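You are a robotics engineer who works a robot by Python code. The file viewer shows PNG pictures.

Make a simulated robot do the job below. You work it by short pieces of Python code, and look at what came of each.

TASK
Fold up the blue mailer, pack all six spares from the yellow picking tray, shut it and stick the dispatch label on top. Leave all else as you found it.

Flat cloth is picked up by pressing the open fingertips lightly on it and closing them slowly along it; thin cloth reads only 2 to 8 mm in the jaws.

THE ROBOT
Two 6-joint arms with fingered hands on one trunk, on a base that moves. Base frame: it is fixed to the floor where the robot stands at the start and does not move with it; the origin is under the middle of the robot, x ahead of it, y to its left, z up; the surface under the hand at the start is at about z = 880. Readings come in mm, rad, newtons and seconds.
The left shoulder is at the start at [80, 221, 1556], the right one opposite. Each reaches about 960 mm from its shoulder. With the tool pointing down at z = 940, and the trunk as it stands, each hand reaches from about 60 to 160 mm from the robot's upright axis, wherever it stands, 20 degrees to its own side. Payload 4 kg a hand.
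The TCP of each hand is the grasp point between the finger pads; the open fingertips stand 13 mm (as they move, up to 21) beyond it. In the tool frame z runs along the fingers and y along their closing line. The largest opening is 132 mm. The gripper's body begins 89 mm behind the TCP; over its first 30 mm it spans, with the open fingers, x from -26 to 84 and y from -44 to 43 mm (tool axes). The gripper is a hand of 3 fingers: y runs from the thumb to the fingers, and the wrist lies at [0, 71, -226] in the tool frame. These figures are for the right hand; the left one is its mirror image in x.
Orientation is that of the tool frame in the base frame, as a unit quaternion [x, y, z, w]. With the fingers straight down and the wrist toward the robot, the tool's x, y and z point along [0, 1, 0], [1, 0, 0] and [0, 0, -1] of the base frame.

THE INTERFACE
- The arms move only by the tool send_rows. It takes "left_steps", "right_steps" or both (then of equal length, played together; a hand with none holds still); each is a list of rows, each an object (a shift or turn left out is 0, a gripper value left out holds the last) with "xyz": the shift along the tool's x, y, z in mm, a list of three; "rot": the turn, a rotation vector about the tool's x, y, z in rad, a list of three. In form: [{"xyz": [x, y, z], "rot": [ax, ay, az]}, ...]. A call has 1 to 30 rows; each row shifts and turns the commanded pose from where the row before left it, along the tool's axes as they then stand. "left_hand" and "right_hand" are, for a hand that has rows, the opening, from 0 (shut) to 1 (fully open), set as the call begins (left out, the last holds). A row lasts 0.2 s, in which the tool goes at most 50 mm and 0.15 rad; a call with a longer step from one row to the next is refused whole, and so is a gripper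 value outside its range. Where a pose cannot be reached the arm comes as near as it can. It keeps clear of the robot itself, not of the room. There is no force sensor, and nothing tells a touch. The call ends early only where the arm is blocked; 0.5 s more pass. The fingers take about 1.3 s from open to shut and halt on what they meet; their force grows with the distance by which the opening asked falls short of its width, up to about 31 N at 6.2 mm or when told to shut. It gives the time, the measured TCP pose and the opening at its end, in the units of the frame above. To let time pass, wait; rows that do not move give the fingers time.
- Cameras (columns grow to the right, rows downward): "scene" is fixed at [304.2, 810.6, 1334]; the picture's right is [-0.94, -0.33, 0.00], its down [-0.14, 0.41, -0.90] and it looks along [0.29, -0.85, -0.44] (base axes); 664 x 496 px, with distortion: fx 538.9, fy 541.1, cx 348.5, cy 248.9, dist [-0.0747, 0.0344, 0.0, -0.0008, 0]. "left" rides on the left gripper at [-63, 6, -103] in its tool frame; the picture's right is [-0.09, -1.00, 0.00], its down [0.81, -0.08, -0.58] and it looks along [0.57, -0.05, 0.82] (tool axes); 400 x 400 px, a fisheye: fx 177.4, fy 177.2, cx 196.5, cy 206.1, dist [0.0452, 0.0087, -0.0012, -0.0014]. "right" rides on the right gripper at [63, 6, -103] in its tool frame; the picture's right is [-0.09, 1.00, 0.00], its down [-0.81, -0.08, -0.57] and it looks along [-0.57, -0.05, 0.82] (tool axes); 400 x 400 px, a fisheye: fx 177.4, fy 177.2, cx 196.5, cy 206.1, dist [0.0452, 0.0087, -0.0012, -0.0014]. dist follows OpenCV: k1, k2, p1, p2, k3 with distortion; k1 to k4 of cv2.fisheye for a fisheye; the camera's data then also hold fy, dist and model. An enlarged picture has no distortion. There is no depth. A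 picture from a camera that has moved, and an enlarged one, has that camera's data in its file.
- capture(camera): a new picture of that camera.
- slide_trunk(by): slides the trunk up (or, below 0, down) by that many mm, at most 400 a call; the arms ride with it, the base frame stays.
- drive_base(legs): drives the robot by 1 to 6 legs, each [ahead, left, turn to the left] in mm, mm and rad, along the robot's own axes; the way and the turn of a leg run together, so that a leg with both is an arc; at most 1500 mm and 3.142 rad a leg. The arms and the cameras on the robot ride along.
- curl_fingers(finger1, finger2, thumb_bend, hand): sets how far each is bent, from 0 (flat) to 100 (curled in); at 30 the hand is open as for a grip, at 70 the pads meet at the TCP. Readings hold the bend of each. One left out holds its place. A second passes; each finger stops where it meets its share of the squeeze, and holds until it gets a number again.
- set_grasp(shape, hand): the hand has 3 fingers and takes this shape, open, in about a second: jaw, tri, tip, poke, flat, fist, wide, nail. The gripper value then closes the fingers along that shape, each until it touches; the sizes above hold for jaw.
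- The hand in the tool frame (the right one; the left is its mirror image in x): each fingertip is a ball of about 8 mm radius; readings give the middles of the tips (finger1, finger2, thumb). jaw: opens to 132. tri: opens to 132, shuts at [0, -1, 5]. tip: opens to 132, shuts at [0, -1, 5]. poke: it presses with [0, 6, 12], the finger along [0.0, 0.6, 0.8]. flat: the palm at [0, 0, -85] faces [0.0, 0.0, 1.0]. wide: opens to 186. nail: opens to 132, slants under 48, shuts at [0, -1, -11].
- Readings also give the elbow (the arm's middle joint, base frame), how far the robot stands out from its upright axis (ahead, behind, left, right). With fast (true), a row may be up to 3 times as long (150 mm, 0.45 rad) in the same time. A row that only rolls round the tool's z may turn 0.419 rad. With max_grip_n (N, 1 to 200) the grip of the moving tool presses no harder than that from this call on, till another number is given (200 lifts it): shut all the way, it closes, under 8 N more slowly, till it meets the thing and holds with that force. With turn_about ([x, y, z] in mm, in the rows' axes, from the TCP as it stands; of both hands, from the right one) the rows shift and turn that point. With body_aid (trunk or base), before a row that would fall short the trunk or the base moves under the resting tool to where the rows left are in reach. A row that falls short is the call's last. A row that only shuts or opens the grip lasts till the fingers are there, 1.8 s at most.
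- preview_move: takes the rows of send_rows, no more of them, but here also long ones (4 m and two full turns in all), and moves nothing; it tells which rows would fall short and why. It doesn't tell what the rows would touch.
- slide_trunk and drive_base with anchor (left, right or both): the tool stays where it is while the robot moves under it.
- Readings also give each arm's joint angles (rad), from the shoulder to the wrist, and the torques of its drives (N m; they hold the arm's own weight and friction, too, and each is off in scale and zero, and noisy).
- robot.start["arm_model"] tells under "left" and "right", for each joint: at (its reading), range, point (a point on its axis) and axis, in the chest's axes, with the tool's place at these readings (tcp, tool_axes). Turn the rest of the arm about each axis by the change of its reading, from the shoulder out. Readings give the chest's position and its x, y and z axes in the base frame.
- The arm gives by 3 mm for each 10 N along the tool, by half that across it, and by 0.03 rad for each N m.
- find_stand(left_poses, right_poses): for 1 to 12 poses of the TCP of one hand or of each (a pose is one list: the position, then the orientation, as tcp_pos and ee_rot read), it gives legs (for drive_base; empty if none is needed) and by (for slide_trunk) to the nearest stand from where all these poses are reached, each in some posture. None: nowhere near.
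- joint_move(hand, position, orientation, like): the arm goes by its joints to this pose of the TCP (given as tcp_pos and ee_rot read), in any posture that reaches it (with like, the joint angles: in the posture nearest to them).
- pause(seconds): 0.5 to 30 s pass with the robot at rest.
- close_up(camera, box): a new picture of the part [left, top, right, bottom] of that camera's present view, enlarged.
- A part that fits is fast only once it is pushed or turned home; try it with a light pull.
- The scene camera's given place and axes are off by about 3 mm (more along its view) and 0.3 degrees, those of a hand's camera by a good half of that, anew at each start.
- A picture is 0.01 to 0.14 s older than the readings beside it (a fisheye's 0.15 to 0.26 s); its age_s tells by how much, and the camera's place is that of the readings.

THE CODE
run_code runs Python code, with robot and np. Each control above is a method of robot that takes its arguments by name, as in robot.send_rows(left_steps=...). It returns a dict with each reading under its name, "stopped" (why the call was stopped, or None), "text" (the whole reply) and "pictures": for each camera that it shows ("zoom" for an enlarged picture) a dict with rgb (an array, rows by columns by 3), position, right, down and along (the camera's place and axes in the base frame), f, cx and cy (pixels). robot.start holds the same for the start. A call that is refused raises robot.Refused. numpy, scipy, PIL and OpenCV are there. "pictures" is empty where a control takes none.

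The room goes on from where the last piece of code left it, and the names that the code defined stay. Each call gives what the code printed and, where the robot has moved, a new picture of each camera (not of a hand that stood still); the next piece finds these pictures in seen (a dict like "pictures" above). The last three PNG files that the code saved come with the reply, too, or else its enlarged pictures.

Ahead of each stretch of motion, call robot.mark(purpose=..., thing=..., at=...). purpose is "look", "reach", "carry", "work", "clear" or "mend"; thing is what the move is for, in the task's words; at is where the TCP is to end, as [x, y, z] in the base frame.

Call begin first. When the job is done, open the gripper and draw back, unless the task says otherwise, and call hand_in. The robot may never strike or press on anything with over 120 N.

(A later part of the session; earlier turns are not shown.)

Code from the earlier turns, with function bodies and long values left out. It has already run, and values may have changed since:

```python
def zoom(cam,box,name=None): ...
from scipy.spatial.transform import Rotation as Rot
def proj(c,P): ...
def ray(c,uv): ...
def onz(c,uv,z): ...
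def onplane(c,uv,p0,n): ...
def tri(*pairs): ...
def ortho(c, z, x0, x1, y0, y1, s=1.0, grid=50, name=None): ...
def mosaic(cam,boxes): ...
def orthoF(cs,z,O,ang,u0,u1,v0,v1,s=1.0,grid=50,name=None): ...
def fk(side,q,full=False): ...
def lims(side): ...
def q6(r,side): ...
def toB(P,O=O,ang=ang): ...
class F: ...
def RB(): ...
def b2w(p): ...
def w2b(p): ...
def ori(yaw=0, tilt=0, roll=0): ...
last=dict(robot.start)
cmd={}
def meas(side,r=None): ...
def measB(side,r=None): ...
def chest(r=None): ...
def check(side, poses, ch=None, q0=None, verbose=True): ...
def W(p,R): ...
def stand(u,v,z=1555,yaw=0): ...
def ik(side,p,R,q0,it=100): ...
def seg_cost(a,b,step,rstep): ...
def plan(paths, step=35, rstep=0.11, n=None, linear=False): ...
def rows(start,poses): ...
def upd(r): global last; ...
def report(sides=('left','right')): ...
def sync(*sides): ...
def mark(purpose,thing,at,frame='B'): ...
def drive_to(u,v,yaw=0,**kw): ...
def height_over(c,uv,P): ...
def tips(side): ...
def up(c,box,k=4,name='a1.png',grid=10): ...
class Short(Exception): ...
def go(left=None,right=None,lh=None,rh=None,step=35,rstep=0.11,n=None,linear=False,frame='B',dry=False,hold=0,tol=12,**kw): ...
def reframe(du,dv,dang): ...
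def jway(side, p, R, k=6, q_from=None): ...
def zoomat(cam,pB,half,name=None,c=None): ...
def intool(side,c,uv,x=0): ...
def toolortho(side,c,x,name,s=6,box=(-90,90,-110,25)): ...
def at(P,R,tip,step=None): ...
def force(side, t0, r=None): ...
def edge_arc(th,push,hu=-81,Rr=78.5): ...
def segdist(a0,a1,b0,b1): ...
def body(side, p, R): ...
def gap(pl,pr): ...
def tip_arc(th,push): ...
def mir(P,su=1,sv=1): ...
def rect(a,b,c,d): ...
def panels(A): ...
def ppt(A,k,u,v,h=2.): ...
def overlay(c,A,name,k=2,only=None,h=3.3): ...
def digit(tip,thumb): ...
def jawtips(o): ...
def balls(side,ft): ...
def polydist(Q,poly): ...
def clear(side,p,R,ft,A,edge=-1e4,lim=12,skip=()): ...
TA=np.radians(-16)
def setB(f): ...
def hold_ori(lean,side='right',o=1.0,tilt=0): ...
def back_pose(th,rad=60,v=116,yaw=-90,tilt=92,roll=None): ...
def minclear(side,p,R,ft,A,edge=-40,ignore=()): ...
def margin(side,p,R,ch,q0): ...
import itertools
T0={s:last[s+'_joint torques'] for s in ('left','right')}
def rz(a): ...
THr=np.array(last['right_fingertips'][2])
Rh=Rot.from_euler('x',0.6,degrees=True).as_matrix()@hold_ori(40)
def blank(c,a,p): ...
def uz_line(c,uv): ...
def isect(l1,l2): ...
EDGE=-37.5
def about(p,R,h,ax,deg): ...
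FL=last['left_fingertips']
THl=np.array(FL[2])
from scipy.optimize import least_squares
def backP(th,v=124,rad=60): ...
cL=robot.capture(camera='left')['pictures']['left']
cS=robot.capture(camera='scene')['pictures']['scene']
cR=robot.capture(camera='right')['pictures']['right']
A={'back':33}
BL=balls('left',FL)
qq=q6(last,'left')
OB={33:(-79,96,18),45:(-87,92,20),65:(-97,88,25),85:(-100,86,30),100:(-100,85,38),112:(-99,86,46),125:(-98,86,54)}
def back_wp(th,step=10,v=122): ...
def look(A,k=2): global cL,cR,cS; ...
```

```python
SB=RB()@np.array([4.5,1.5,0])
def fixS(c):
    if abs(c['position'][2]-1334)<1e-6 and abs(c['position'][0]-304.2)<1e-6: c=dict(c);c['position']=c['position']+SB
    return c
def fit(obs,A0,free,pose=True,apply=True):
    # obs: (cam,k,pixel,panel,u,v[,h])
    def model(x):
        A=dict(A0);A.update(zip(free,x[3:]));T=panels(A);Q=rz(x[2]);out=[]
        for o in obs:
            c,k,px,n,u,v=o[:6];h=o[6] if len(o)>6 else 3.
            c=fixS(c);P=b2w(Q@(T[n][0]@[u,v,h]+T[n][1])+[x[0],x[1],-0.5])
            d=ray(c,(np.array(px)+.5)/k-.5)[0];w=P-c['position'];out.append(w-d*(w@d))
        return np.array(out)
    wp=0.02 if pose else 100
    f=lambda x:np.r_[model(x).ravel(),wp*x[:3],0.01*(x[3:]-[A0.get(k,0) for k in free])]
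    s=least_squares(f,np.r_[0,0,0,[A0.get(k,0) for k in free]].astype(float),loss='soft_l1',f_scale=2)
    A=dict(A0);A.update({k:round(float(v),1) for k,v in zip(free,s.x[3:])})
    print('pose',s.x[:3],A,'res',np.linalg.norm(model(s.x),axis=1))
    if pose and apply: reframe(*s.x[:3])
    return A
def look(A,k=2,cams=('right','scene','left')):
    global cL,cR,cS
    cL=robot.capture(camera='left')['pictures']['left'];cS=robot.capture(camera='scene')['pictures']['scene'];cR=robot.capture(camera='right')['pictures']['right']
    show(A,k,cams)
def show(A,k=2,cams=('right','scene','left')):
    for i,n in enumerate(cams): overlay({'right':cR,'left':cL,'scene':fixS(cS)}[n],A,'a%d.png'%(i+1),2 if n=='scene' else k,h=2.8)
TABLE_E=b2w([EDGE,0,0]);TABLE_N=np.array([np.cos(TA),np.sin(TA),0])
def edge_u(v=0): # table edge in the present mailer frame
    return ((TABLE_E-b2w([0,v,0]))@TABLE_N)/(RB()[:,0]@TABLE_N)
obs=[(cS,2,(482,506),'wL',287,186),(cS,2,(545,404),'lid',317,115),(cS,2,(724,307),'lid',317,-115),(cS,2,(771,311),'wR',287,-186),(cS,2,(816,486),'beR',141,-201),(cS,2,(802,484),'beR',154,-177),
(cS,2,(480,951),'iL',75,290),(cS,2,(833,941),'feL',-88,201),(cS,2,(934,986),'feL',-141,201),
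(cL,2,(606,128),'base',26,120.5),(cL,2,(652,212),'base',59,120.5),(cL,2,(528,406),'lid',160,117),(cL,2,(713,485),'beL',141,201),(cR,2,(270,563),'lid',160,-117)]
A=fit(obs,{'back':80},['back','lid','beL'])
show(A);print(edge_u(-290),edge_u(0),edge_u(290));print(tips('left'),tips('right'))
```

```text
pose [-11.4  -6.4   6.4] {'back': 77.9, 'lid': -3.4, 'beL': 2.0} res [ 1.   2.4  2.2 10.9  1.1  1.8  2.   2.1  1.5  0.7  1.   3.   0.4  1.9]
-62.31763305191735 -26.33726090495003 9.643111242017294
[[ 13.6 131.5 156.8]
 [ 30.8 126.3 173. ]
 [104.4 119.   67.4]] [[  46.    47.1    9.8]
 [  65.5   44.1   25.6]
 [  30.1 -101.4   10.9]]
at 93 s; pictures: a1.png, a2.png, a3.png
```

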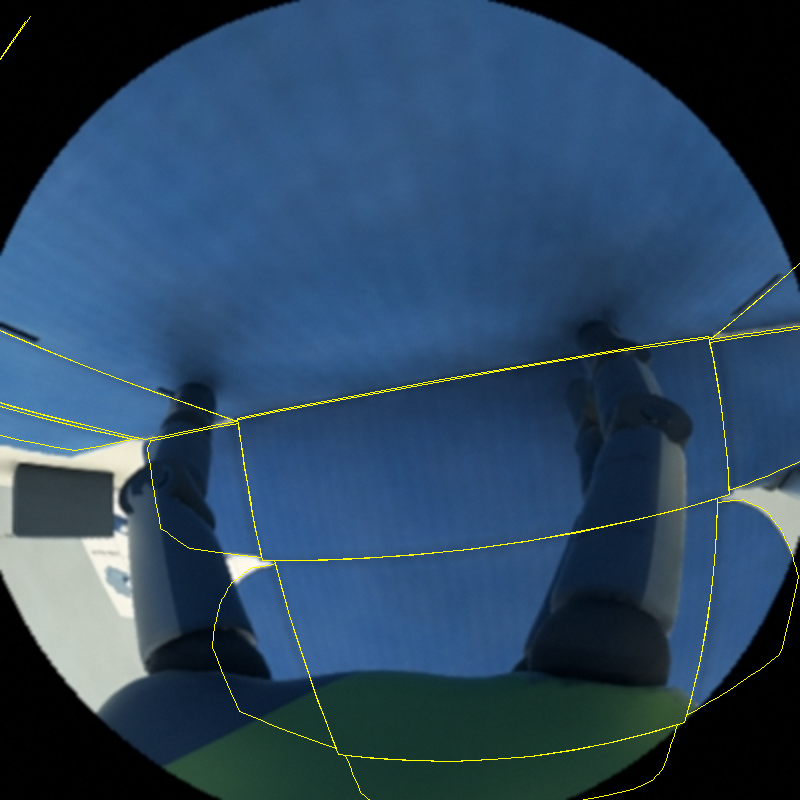

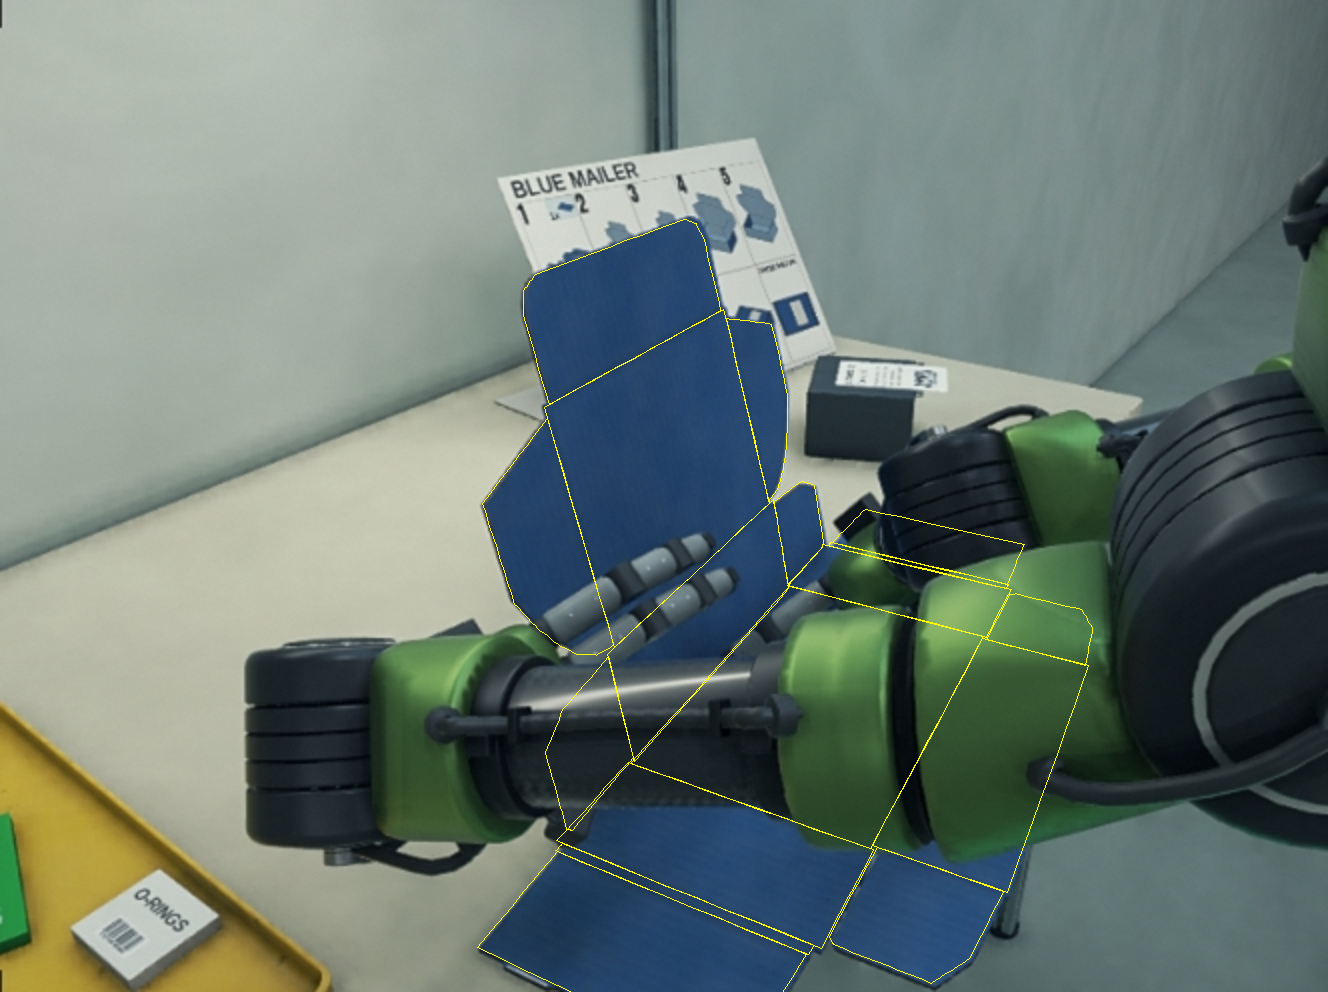

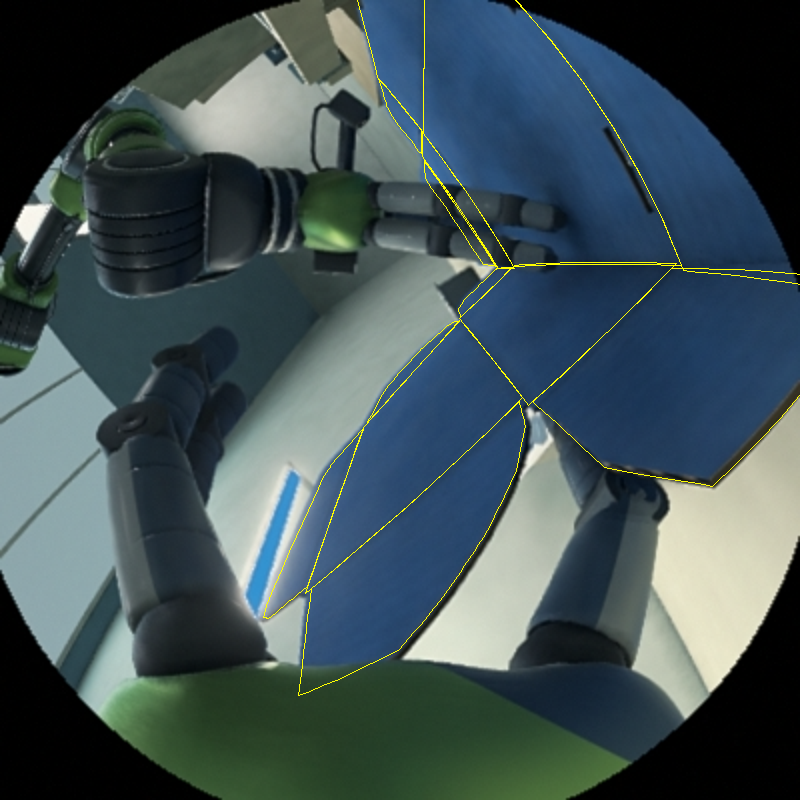

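```python
w=[at(backP(62,119,66),ori(-98,87,34),THl,12),at(backP(57,116,100),ori(-92,86,30),THl,18),at(backP(58,113,138),ori(-88,85,30),THl,18)]
for x in w: print(clear('left',*x[:2],FL,{'back':59},-26,lim=10))
r=go(left=w)
look({'back':60,'lid':-3})
```

```text
th0-beL:-6 th1-beL:-6 th2-back:-4 th2-beL:-4 th2-lid:6 th2-wL:8
th1-wL:-3 th0-wL:-1 th2-wL:0 th2-lid:4
th0-wL:-10 th1-wL:-10 th2-wL:-3 th2-lid:2
left margin 0.46 (joint 5, row 0) err 0.000 maxstep 0.11 end [0.25, 0.1, 1.41, 0.89, -1.24, -2.06]
rows 7
  left B [129.1 110.7 172.5] err [-0.4  1.   2.2] rot [-0.3 -0.1  0. ] grip 112.9 bend [36.0, 36.0, 36.0] t 95.3
at 95 s; pictures: scene, left, a1.png, a2.png, a3.png
```

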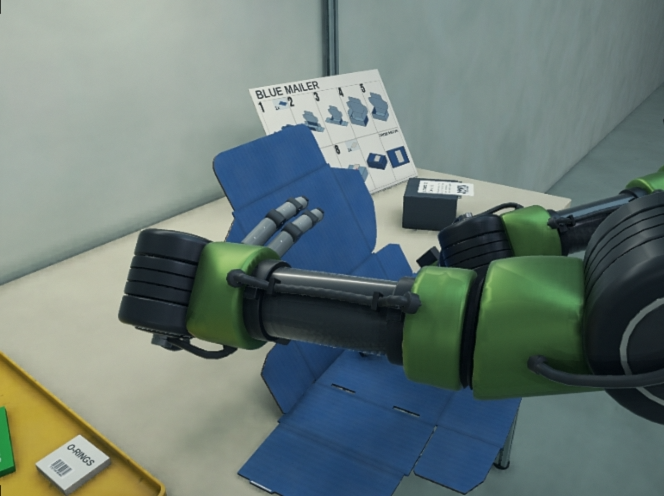

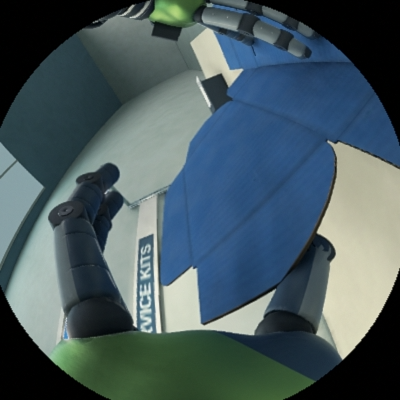

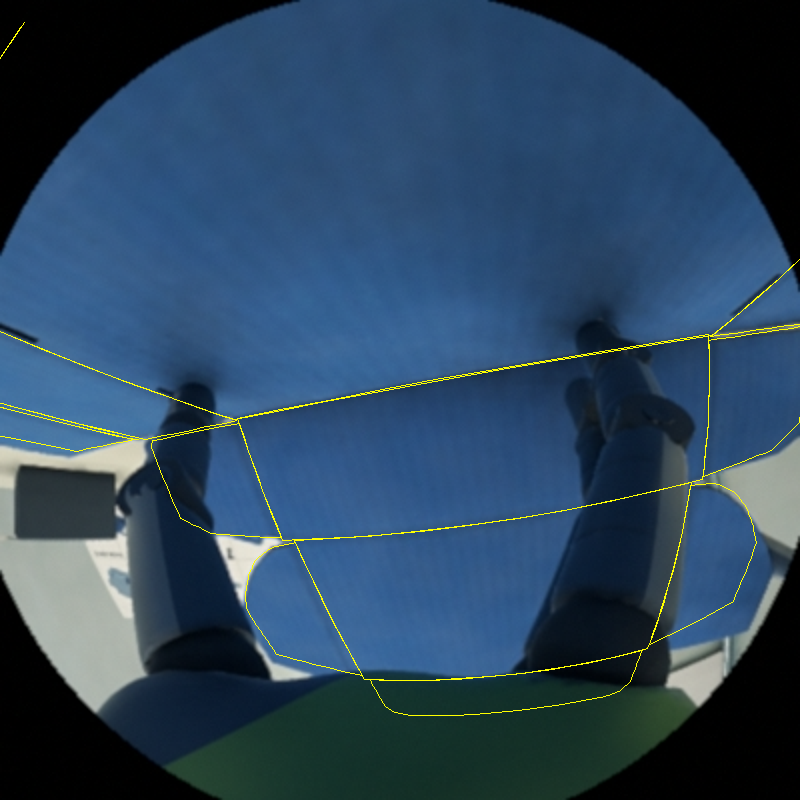

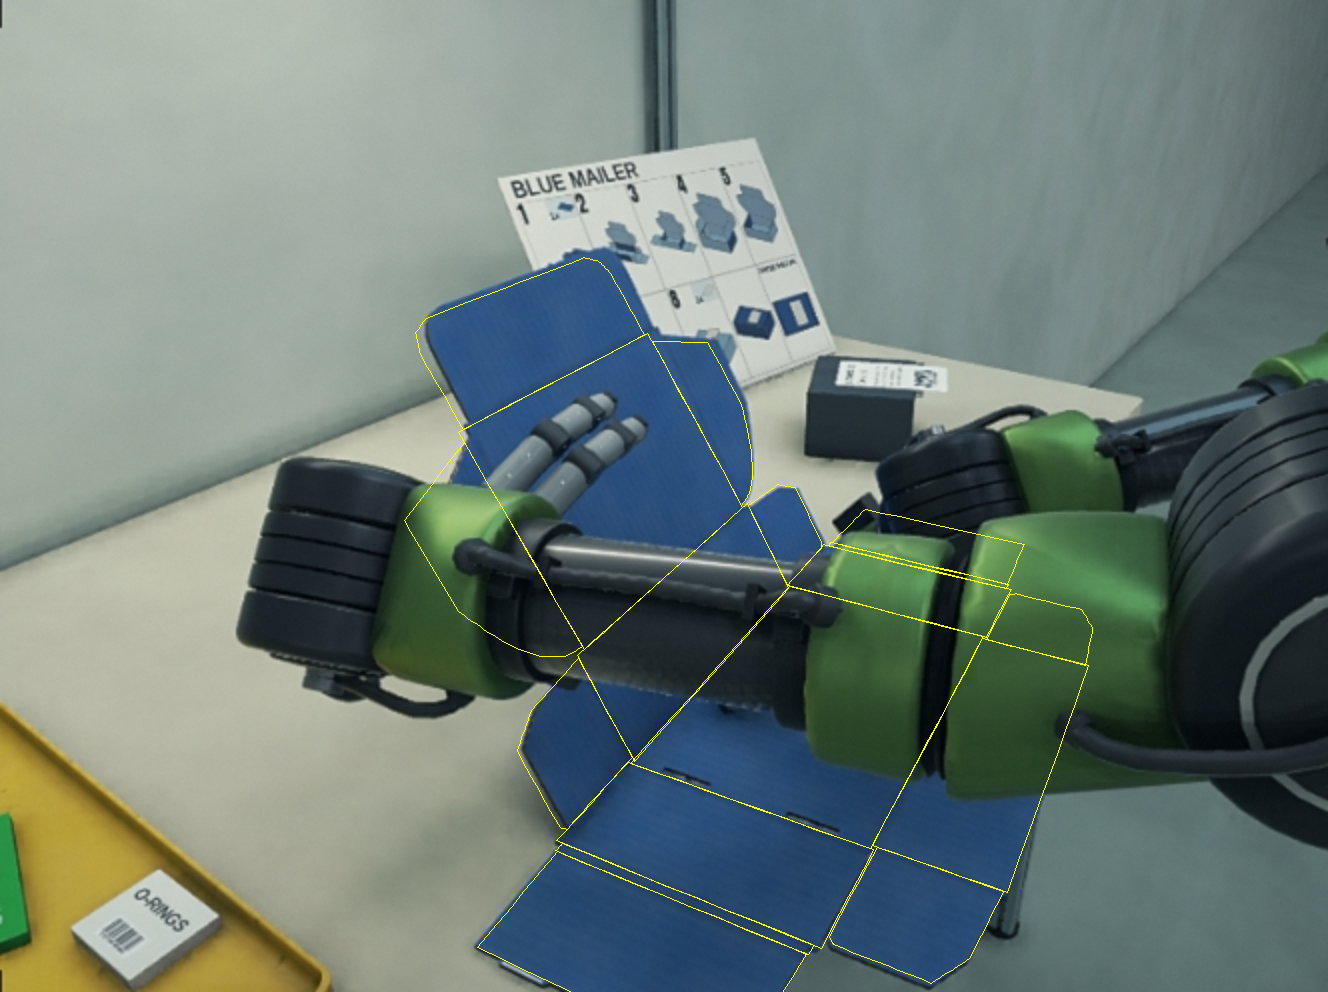

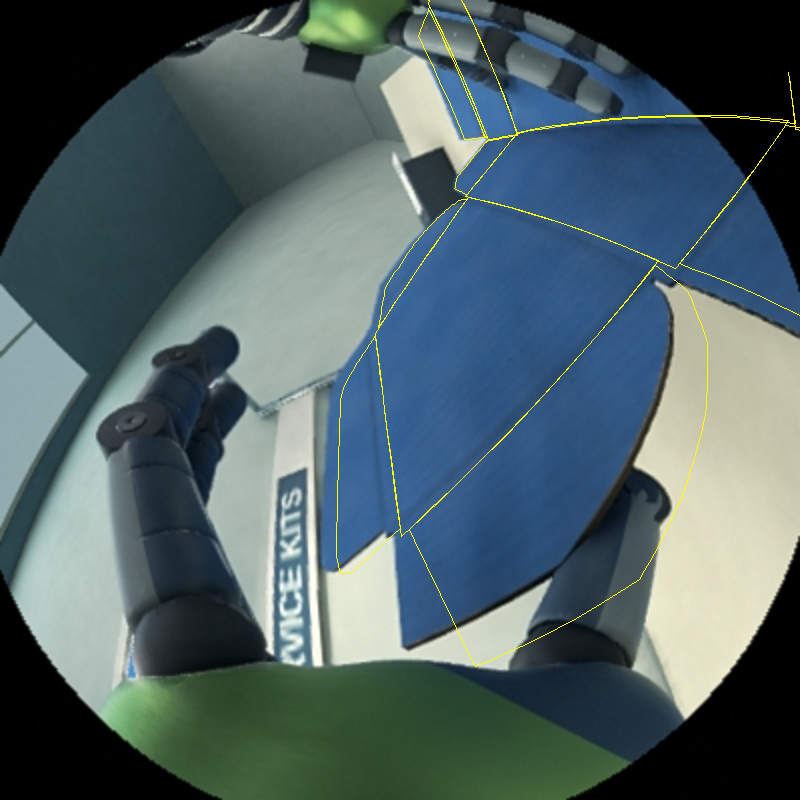

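```python
Rh2=Rot.from_euler('x',0.3,degrees=True).as_matrix()@hold_ori(47)
pr,Rr=measB('right')
w=[at(backP(46,113,138),ori(-84,92,26),THl,18),at(backP(33,115,138),ori(-78,96,22),THl,18)]
for x,t in zip(w,(48,38)): print(clear('left',*x[:2],FL,{'back':t},-26,lim=10))
print(clear('right',*at([20,-95,9],Rh2,THr),jawtips(1),{'back':130},-26,lim=20))
r=go(left=w)
r=go(right=[(pr+[-3,0,12],Rr,12),at([20,-95,20],Rh2,THr,15)])
sync('right');T0['right']=last['right_joint torques']
r=go(right=[at([20,-95,-0.5],Rh2,THr,7)],hold=1,tol=16)
print(tips('right'),force('right',T0['right']))
look({'back':45,'lid':-2})
```

```text
th0-wL:-10 th1-wL:-4 th2-wL:1 th2-lid:4
th0-wL:-4 th1-wL:4 th2-wL:8
th2-base:-3 f12-base:-2 th2-table:0 f12-table:1 flange-flap:5 palm-lid:6
left margin 0.78 (joint 4, row 0) err 0.000 maxstep 0.14 end [0.28, 0.28, 0.93, 1.12, -1.13, -2.19]
rows 4
  left B [175.3 120.6 134. ] err [-0.7  0.6  5.2] rot [-0.1  0.1  0.1] grip 113.9 bend [36.0, 36.0, 36.0] t 96.8
right margin 0.44 (joint 4, row 1) err 0.000 maxstep 0.06 end [-0.83, -0.1, 1.44, -0.98, -1.44, -0.3]
rows 4
  right B [ 20.5 -19.6  30.4] err [-0.7  0.8  3.1] rot [ 0.1  0.2 -0.3] grip 131.1 bend [30.0, 30.0, 30.0] t 98.2
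right margin 0.56 (joint 4, row 0) err 0.000 maxstep 0.03 end [-0.83, -0.07, 1.35, -0.99, -1.41, -0.25]
rows 5
  right B [ 22.4 -19.8  18.1] err [ 1.1  0.6 11.3] rot [-0.7 -1.2 -0.1] grip 130.8 bend [30.0, 30.0, 30.0] t 99.4
[[ 21.6  54.6   9.6]
 [ 39.   53.7  28. ]
 [ 20.3 -96.6  11.2]] [-14.6   2.6  48.2]
at 99 s; pictures: scene, right, left, a1.png, a2.png, a3.png
```

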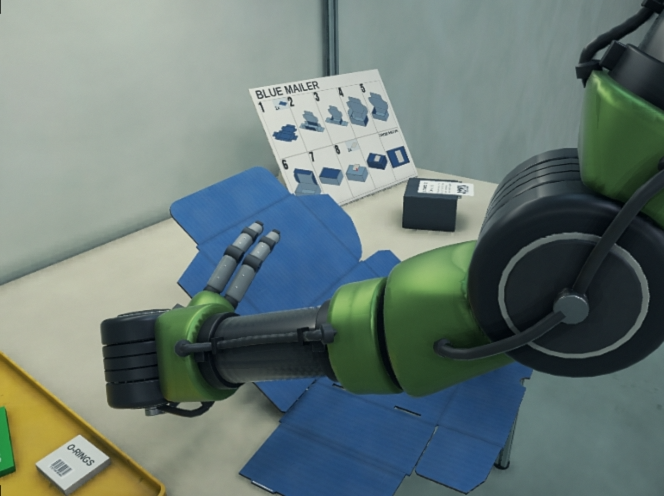

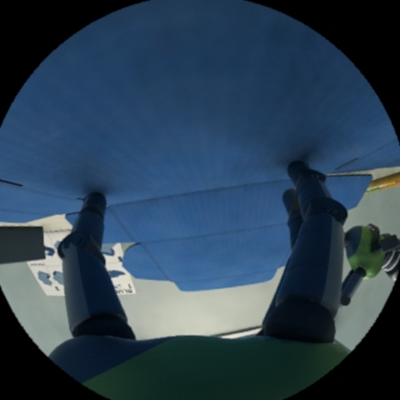

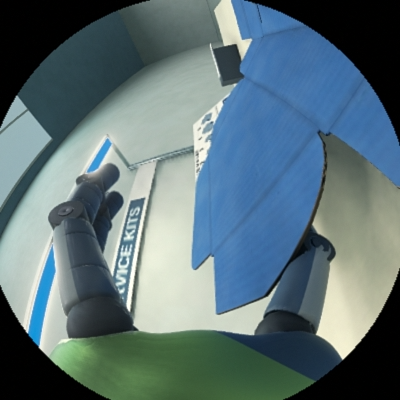

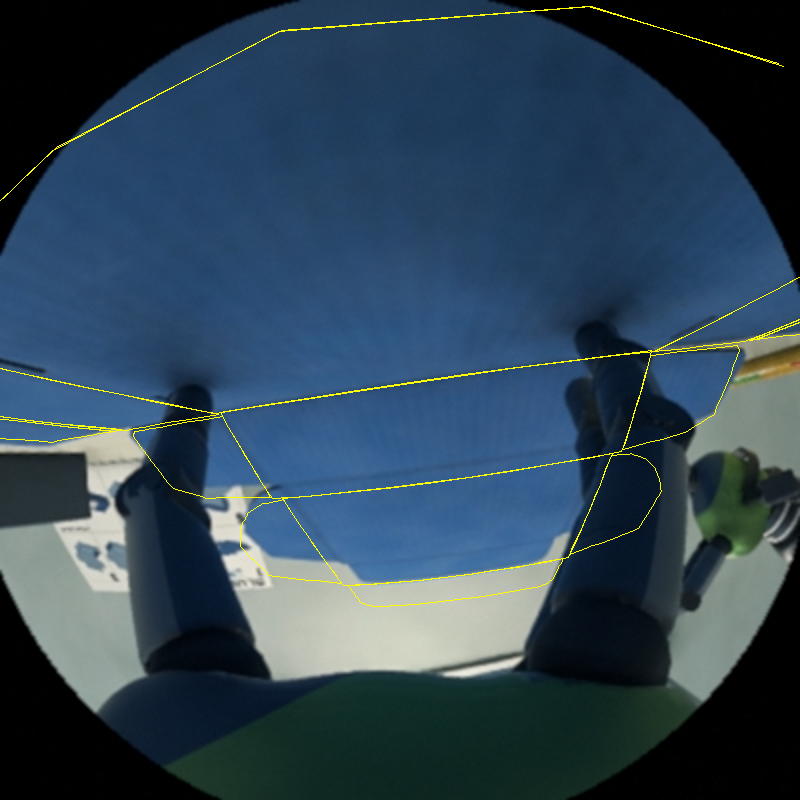

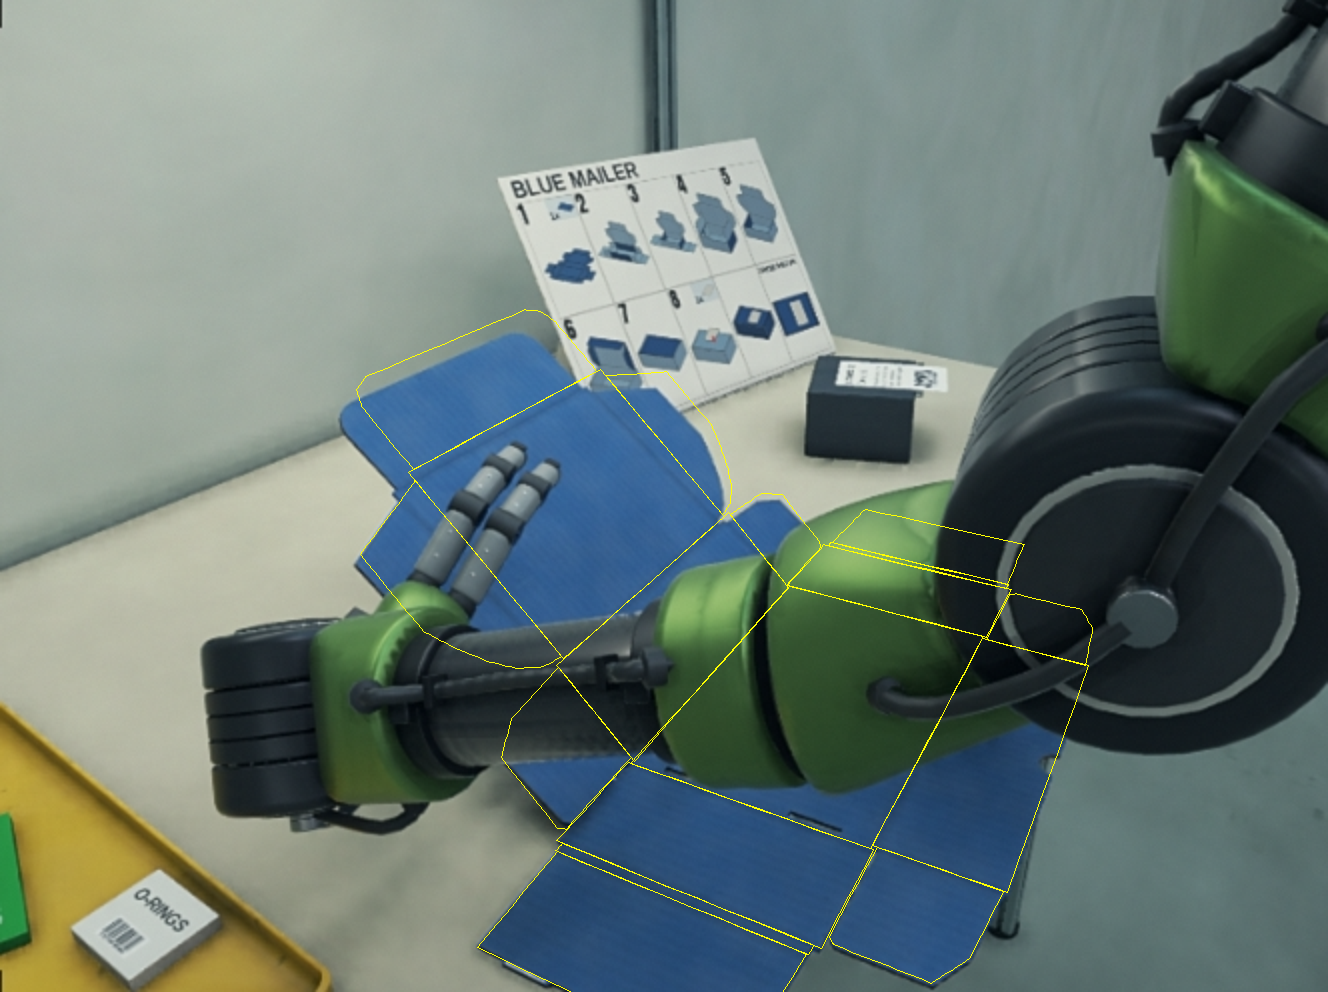

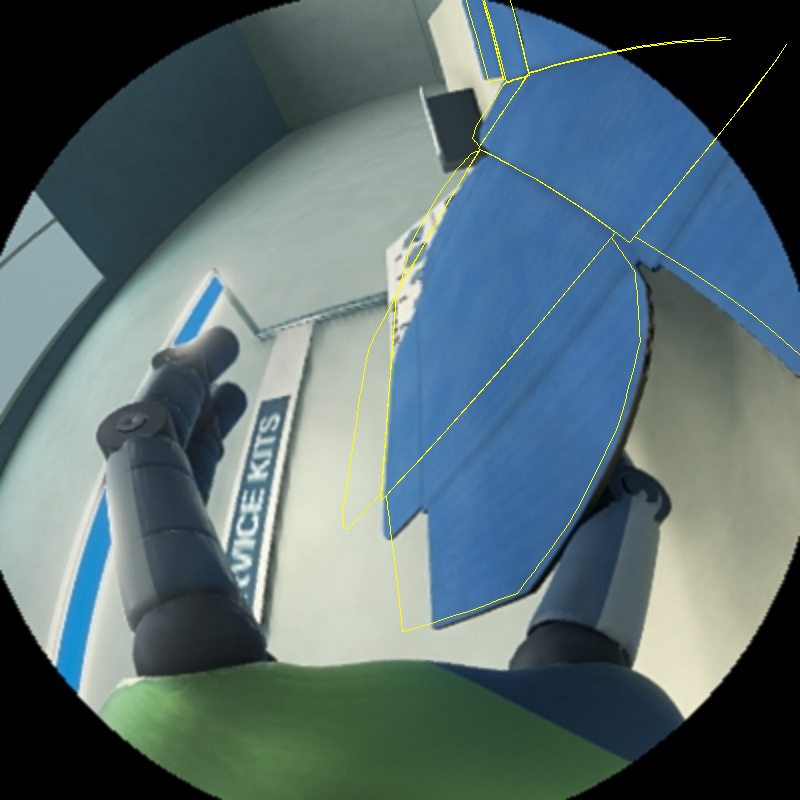

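```python
qq=q6(last,'left')
for th in (60,85,105,120,130):
    res=[]
    for yw,tl,rl in itertools.product((-92,-98,-104,-110),(65,75,85),(25,35,45,55,65)):
        if rl<th-75: continue
        p,R=at(backP(th,116,138),ori(yw,tl,rl),THl)
        c=minclear('left',p,R,BL,{'back':th},-26,ignore=('th2',))
        if c<-5: continue
        m,q=margin('left',p,R,chest(),qq)
        if m>0.15: res.append((round(c),round(float(m),2),yw,tl,rl,gap(W(p,R),meas('right'))[0]))
    res.sort(reverse=True);print(th,res[:8])
```

```text
60 [(-2, 0.47, -110, 85, 25, 178), (-3, 0.54, -110, 85, 35, 175), (-3, 0.36, -110, 85, 45, 171), (-3, 0.16, -110, 85, 55, 162)]
85 [(5, 0.36, -110, 85, 25, 151), (4, 0.46, -110, 85, 45, 131), (4, 0.45, -110, 85, 35, 140), (2, 0.43, -104, 85, 25, 147), (2, 0.26, -110, 85, 55, 125), (1, 0.41, -110, 75, 25, 138), (0, 0.52, -104, 85, 35, 135), (-3, 0.52, -104, 85, 45, 125)]
105 [(5, 0.46, -110, 85, 45, 93), (5, 0.42, -110, 85, 35, 100), (4, 0.51, -110, 75, 35, 86), (4, 0.26, -110, 85, 55, 88), (3, 0.5, -104, 85, 35, 95), (2, 0.56, -110, 75, 45, 78), (2, 0.52, -104, 85, 45, 86), (0, 0.59, -104, 75, 35, 82)]
120 [(5, 0.43, -110, 85, 45, 69), (4, 0.52, -110, 75, 45, 53), (4, 0.22, -110, 85, 55, 67), (3, 0.47, -104, 85, 45, 62), (2, 0.64, -110, 65, 45, 38), (2, 0.3, -110, 75, 55, 51), (2, 0.26, -104, 85, 55, 59), (1, 0.58, -104, 75, 45, 47)]
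130 [(4, 0.18, -110, 85, 55, 57), (3, 0.24, -110, 75, 55, 40), (2, 0.21, -104, 85, 55, 48), (1, 0.33, -110, 65, 55, 24), (1, 0.29, -104, 75, 55, 32), (-1, 0.24, -98, 85, 55, 40), (-4, 0.41, -104, 65, 55, 17)]
at 99 s; pictures: none, as the robot has not moved
```

```python
OB={33:(-78,96,22),45:(-90,90,24),60:(-102,86,27),85:(-105,85,35),105:(-105,84,42),120:(-105,82,49),130:(-104,80,55)}
def lid_wp(th,step=20,v=116,rad=132):
    k=sorted(OB);o=[np.interp(th,k,[OB[i][j] for i in k]) for j in range(3)]
    return at(backP(th,v,rad),ori(*o),THl,step)
mark('work','blue mailer: over-fold the back wall',lid_wp(128)[0])
pc=w2b(cmd['right'][0]);Rc=RB().T@cmd['right'][1]
r=go(left=[lid_wp(t) for t in (45,60,72,85,95,105,112,120,128)],right=[(pc+[0,0,1.5],Rc)],hold=1,tol=16)
print(tips('left'),force('left',T0['left']),force('right',T0['right']))
look({'back':122,'lid':12})
```

```text
left margin 0.27 (joint 5, row 12) err 0.000 maxstep 0.10 end [0.4, -0.27, 1.68, 1.13, -1.28, -2.73]
right margin 0.60 (joint 4, row 12) err 0.000 maxstep 0.00 end [-0.82, -0.07, 1.36, -0.98, -1.41, -0.26]
rows 14
  left B [-46.  123.4 152.8] err [-0.6  1.8  2.8] rot [-0.1 -0.1  0.1] grip 111.2 bend [36.0, 36.0, 37.0] t 102.6
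  right B [ 21.1 -19.7  17.8] err [-0.1  0.7  9.5] rot [-0.8 -1.1 -0.1] grip 131.6 bend [30.0, 30.0, 25.0] t 102.6
[[-105.2  121.1  179.2]
 [ -92.1  117.5  199.3]
 [   6.7  116.9  114.6]] [0.9 8.1 3.5] [-9.6 -0.2 39.3]
at 103 s; pictures: scene, left, a1.png, a2.png, a3.png
```

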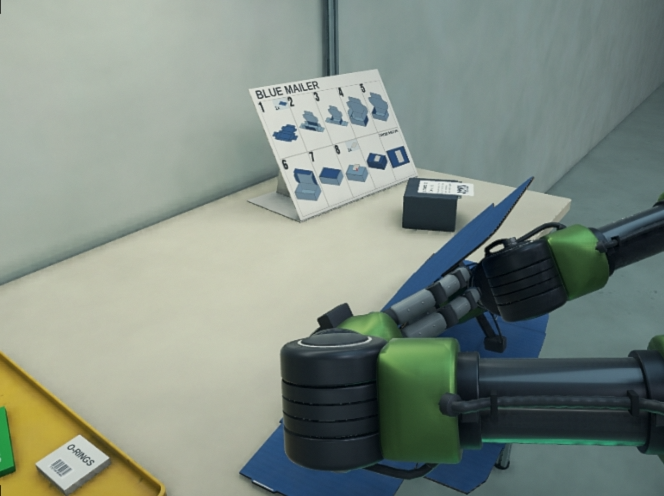

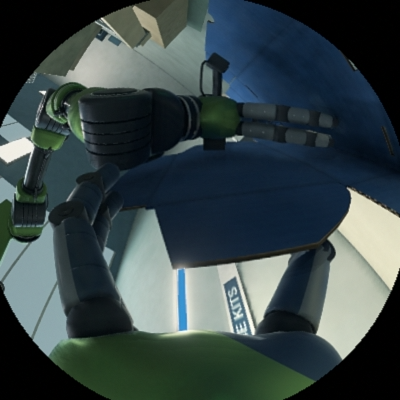

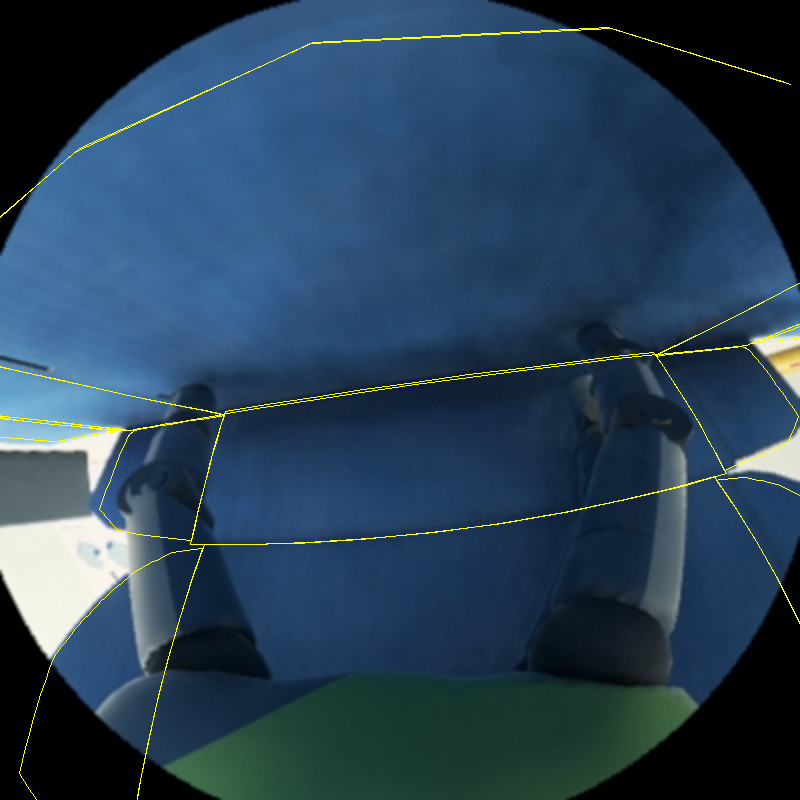

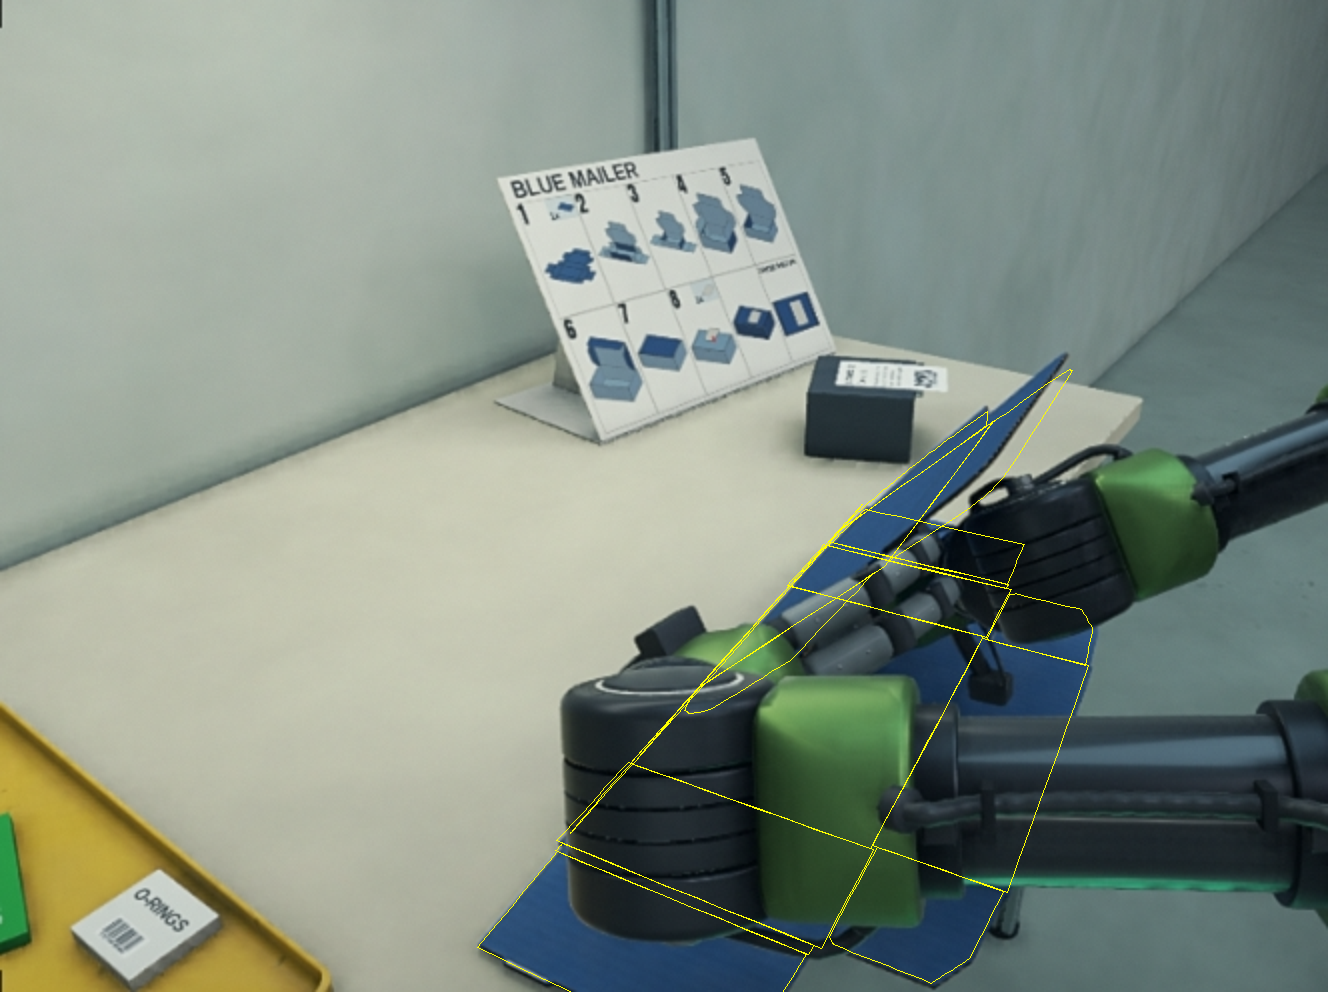

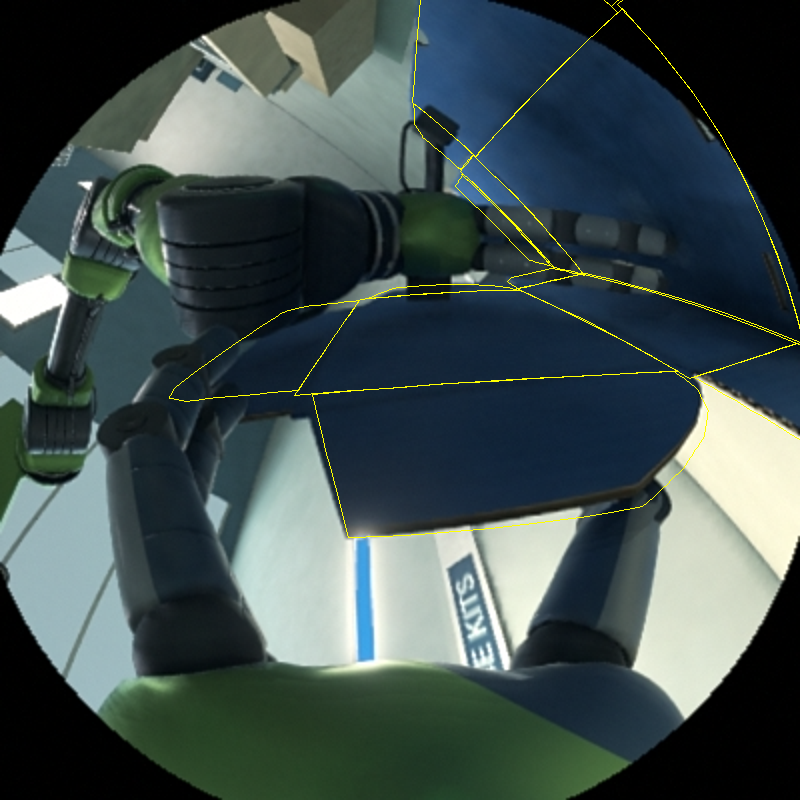

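```python
mark('clear','blue mailer: back wall',lid_wp(62)[0])
r=go(left=[lid_wp(t,25) for t in (118,105,92,80,70,62)],hold=1)
look({'back':75,'lid':0})
```

```text
left margin 0.39 (joint 5, row 0) err 0.000 maxstep 0.11 end [0.28, 0.26, 1.2, 0.91, -1.45, -2.25]
rows 9
  left B [119.  122.1 173.6] err [-2.4  0.8  1.9] rot [-0.2 -0.  -0.1] grip 113.7 bend [36.0, 36.0, 36.0] t 104.9
at 105 s; pictures: scene, left, a1.png, a2.png, a3.png
```

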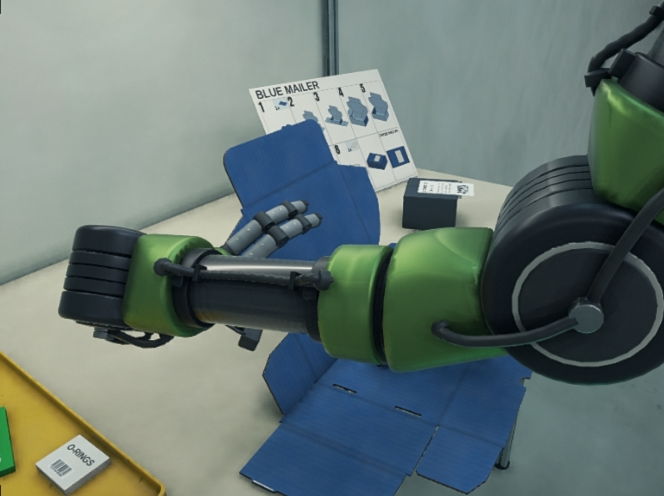

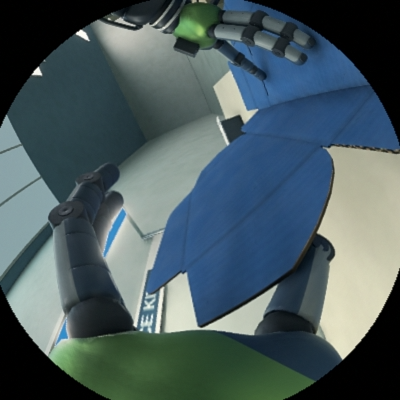

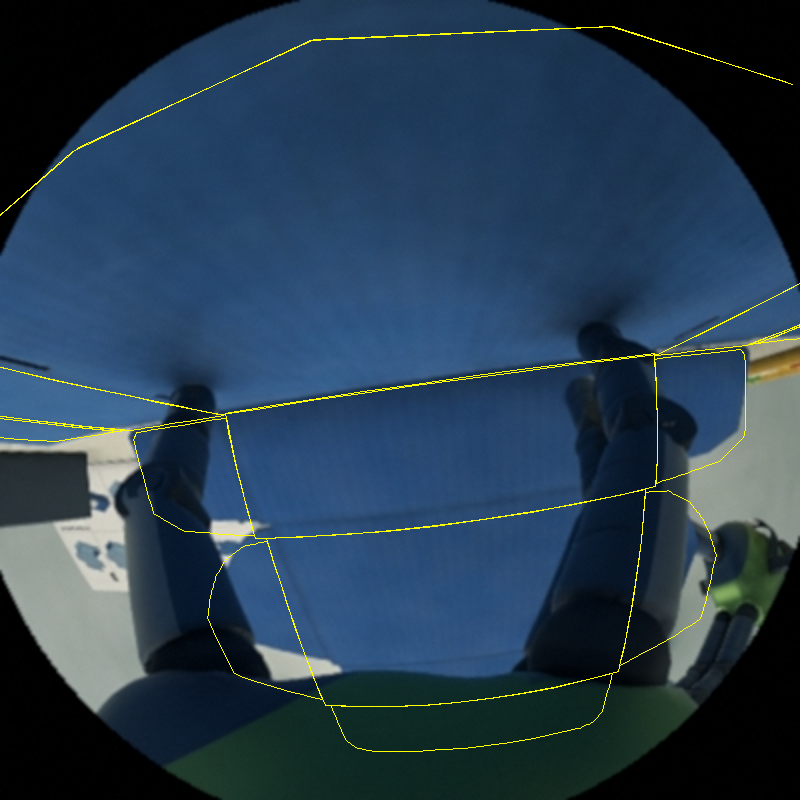

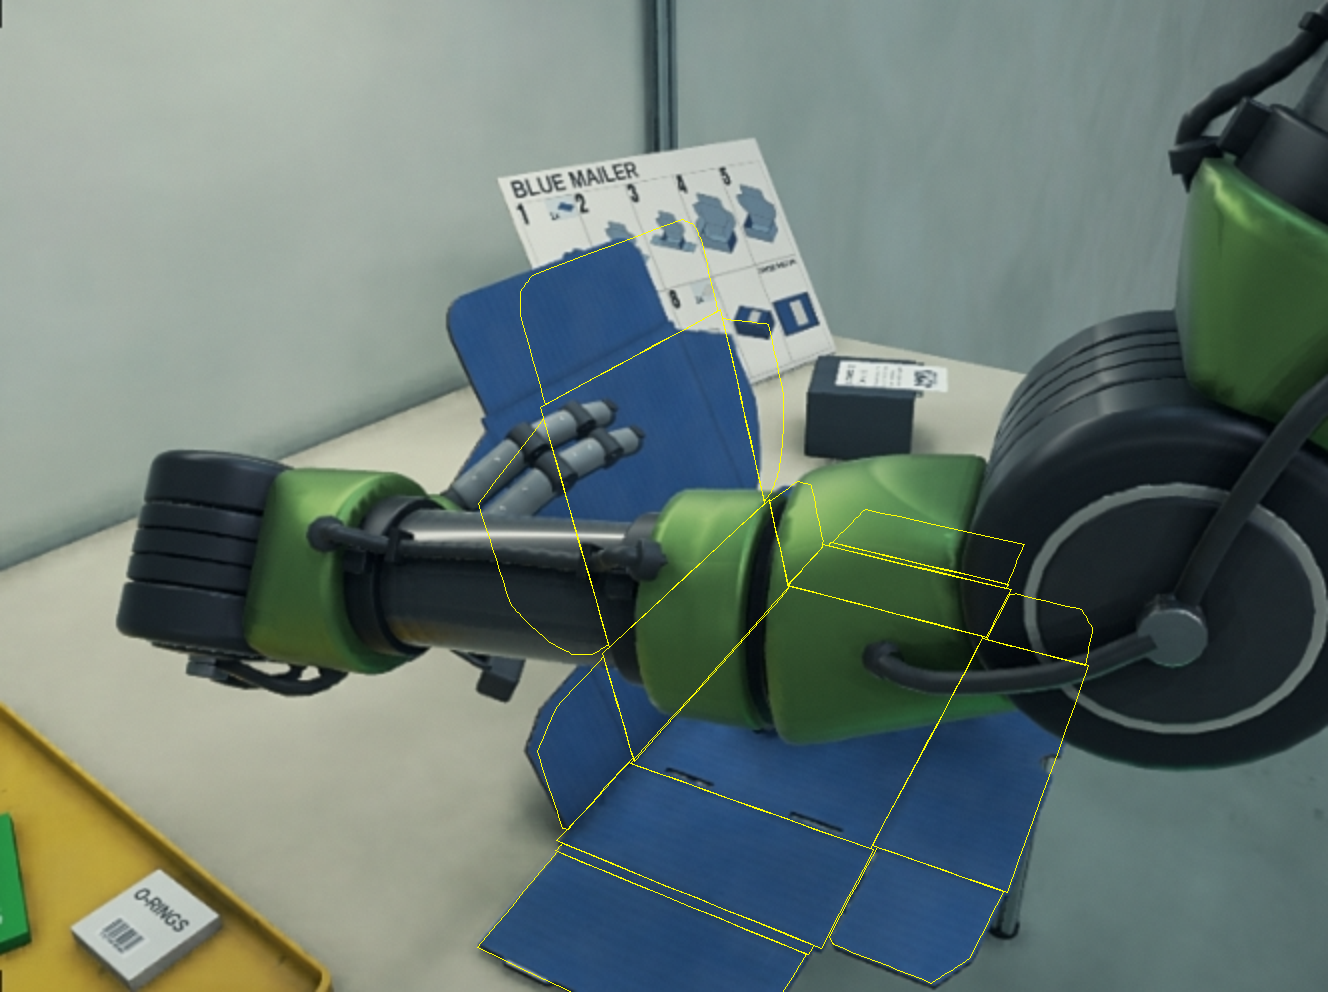

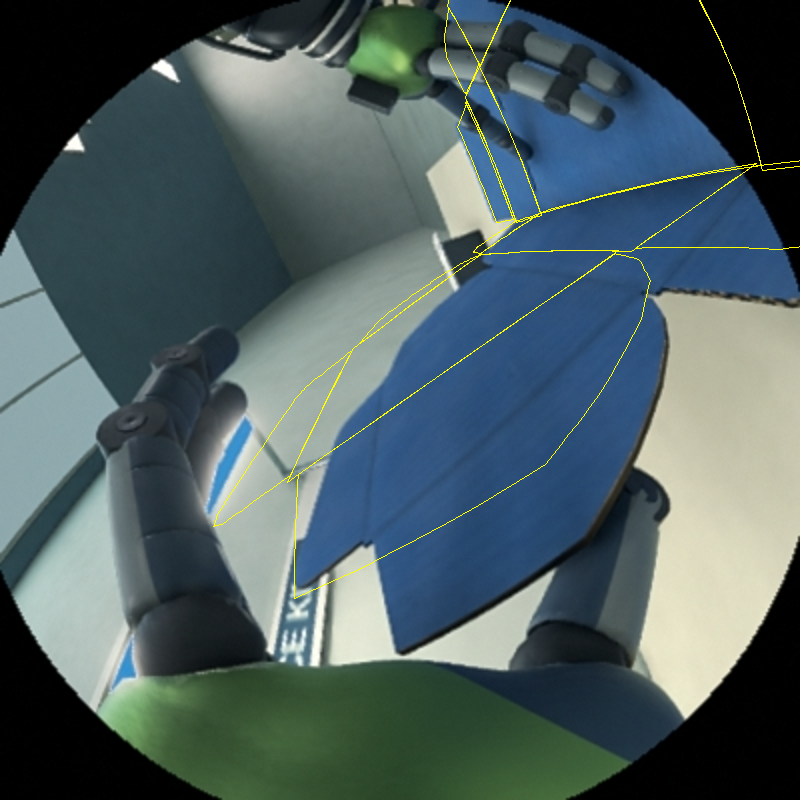

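```python
mark('clear','blue mailer: back wall',lid_wp(30)[0])
r=go(left=[lid_wp(t,25) for t in (50,40,28)],hold=1)
look({'back':40,'lid':0,'wL':5},cams=('scene','left'))
```

```text
left margin 0.63 (joint 4, row 0) err 0.000 maxstep 0.15 end [0.28, 0.32, 0.82, 1.14, -1.11, -2.26]
rows 5
  left B [176.  120.8 119.2] err [-0.1 -0.3  4. ] rot [-0.  -0.1 -0.1] grip 113.7 bend [36.0, 36.0, 36.0] t 107.3
at 107 s; pictures: scene, left, a1.png, a2.png
```

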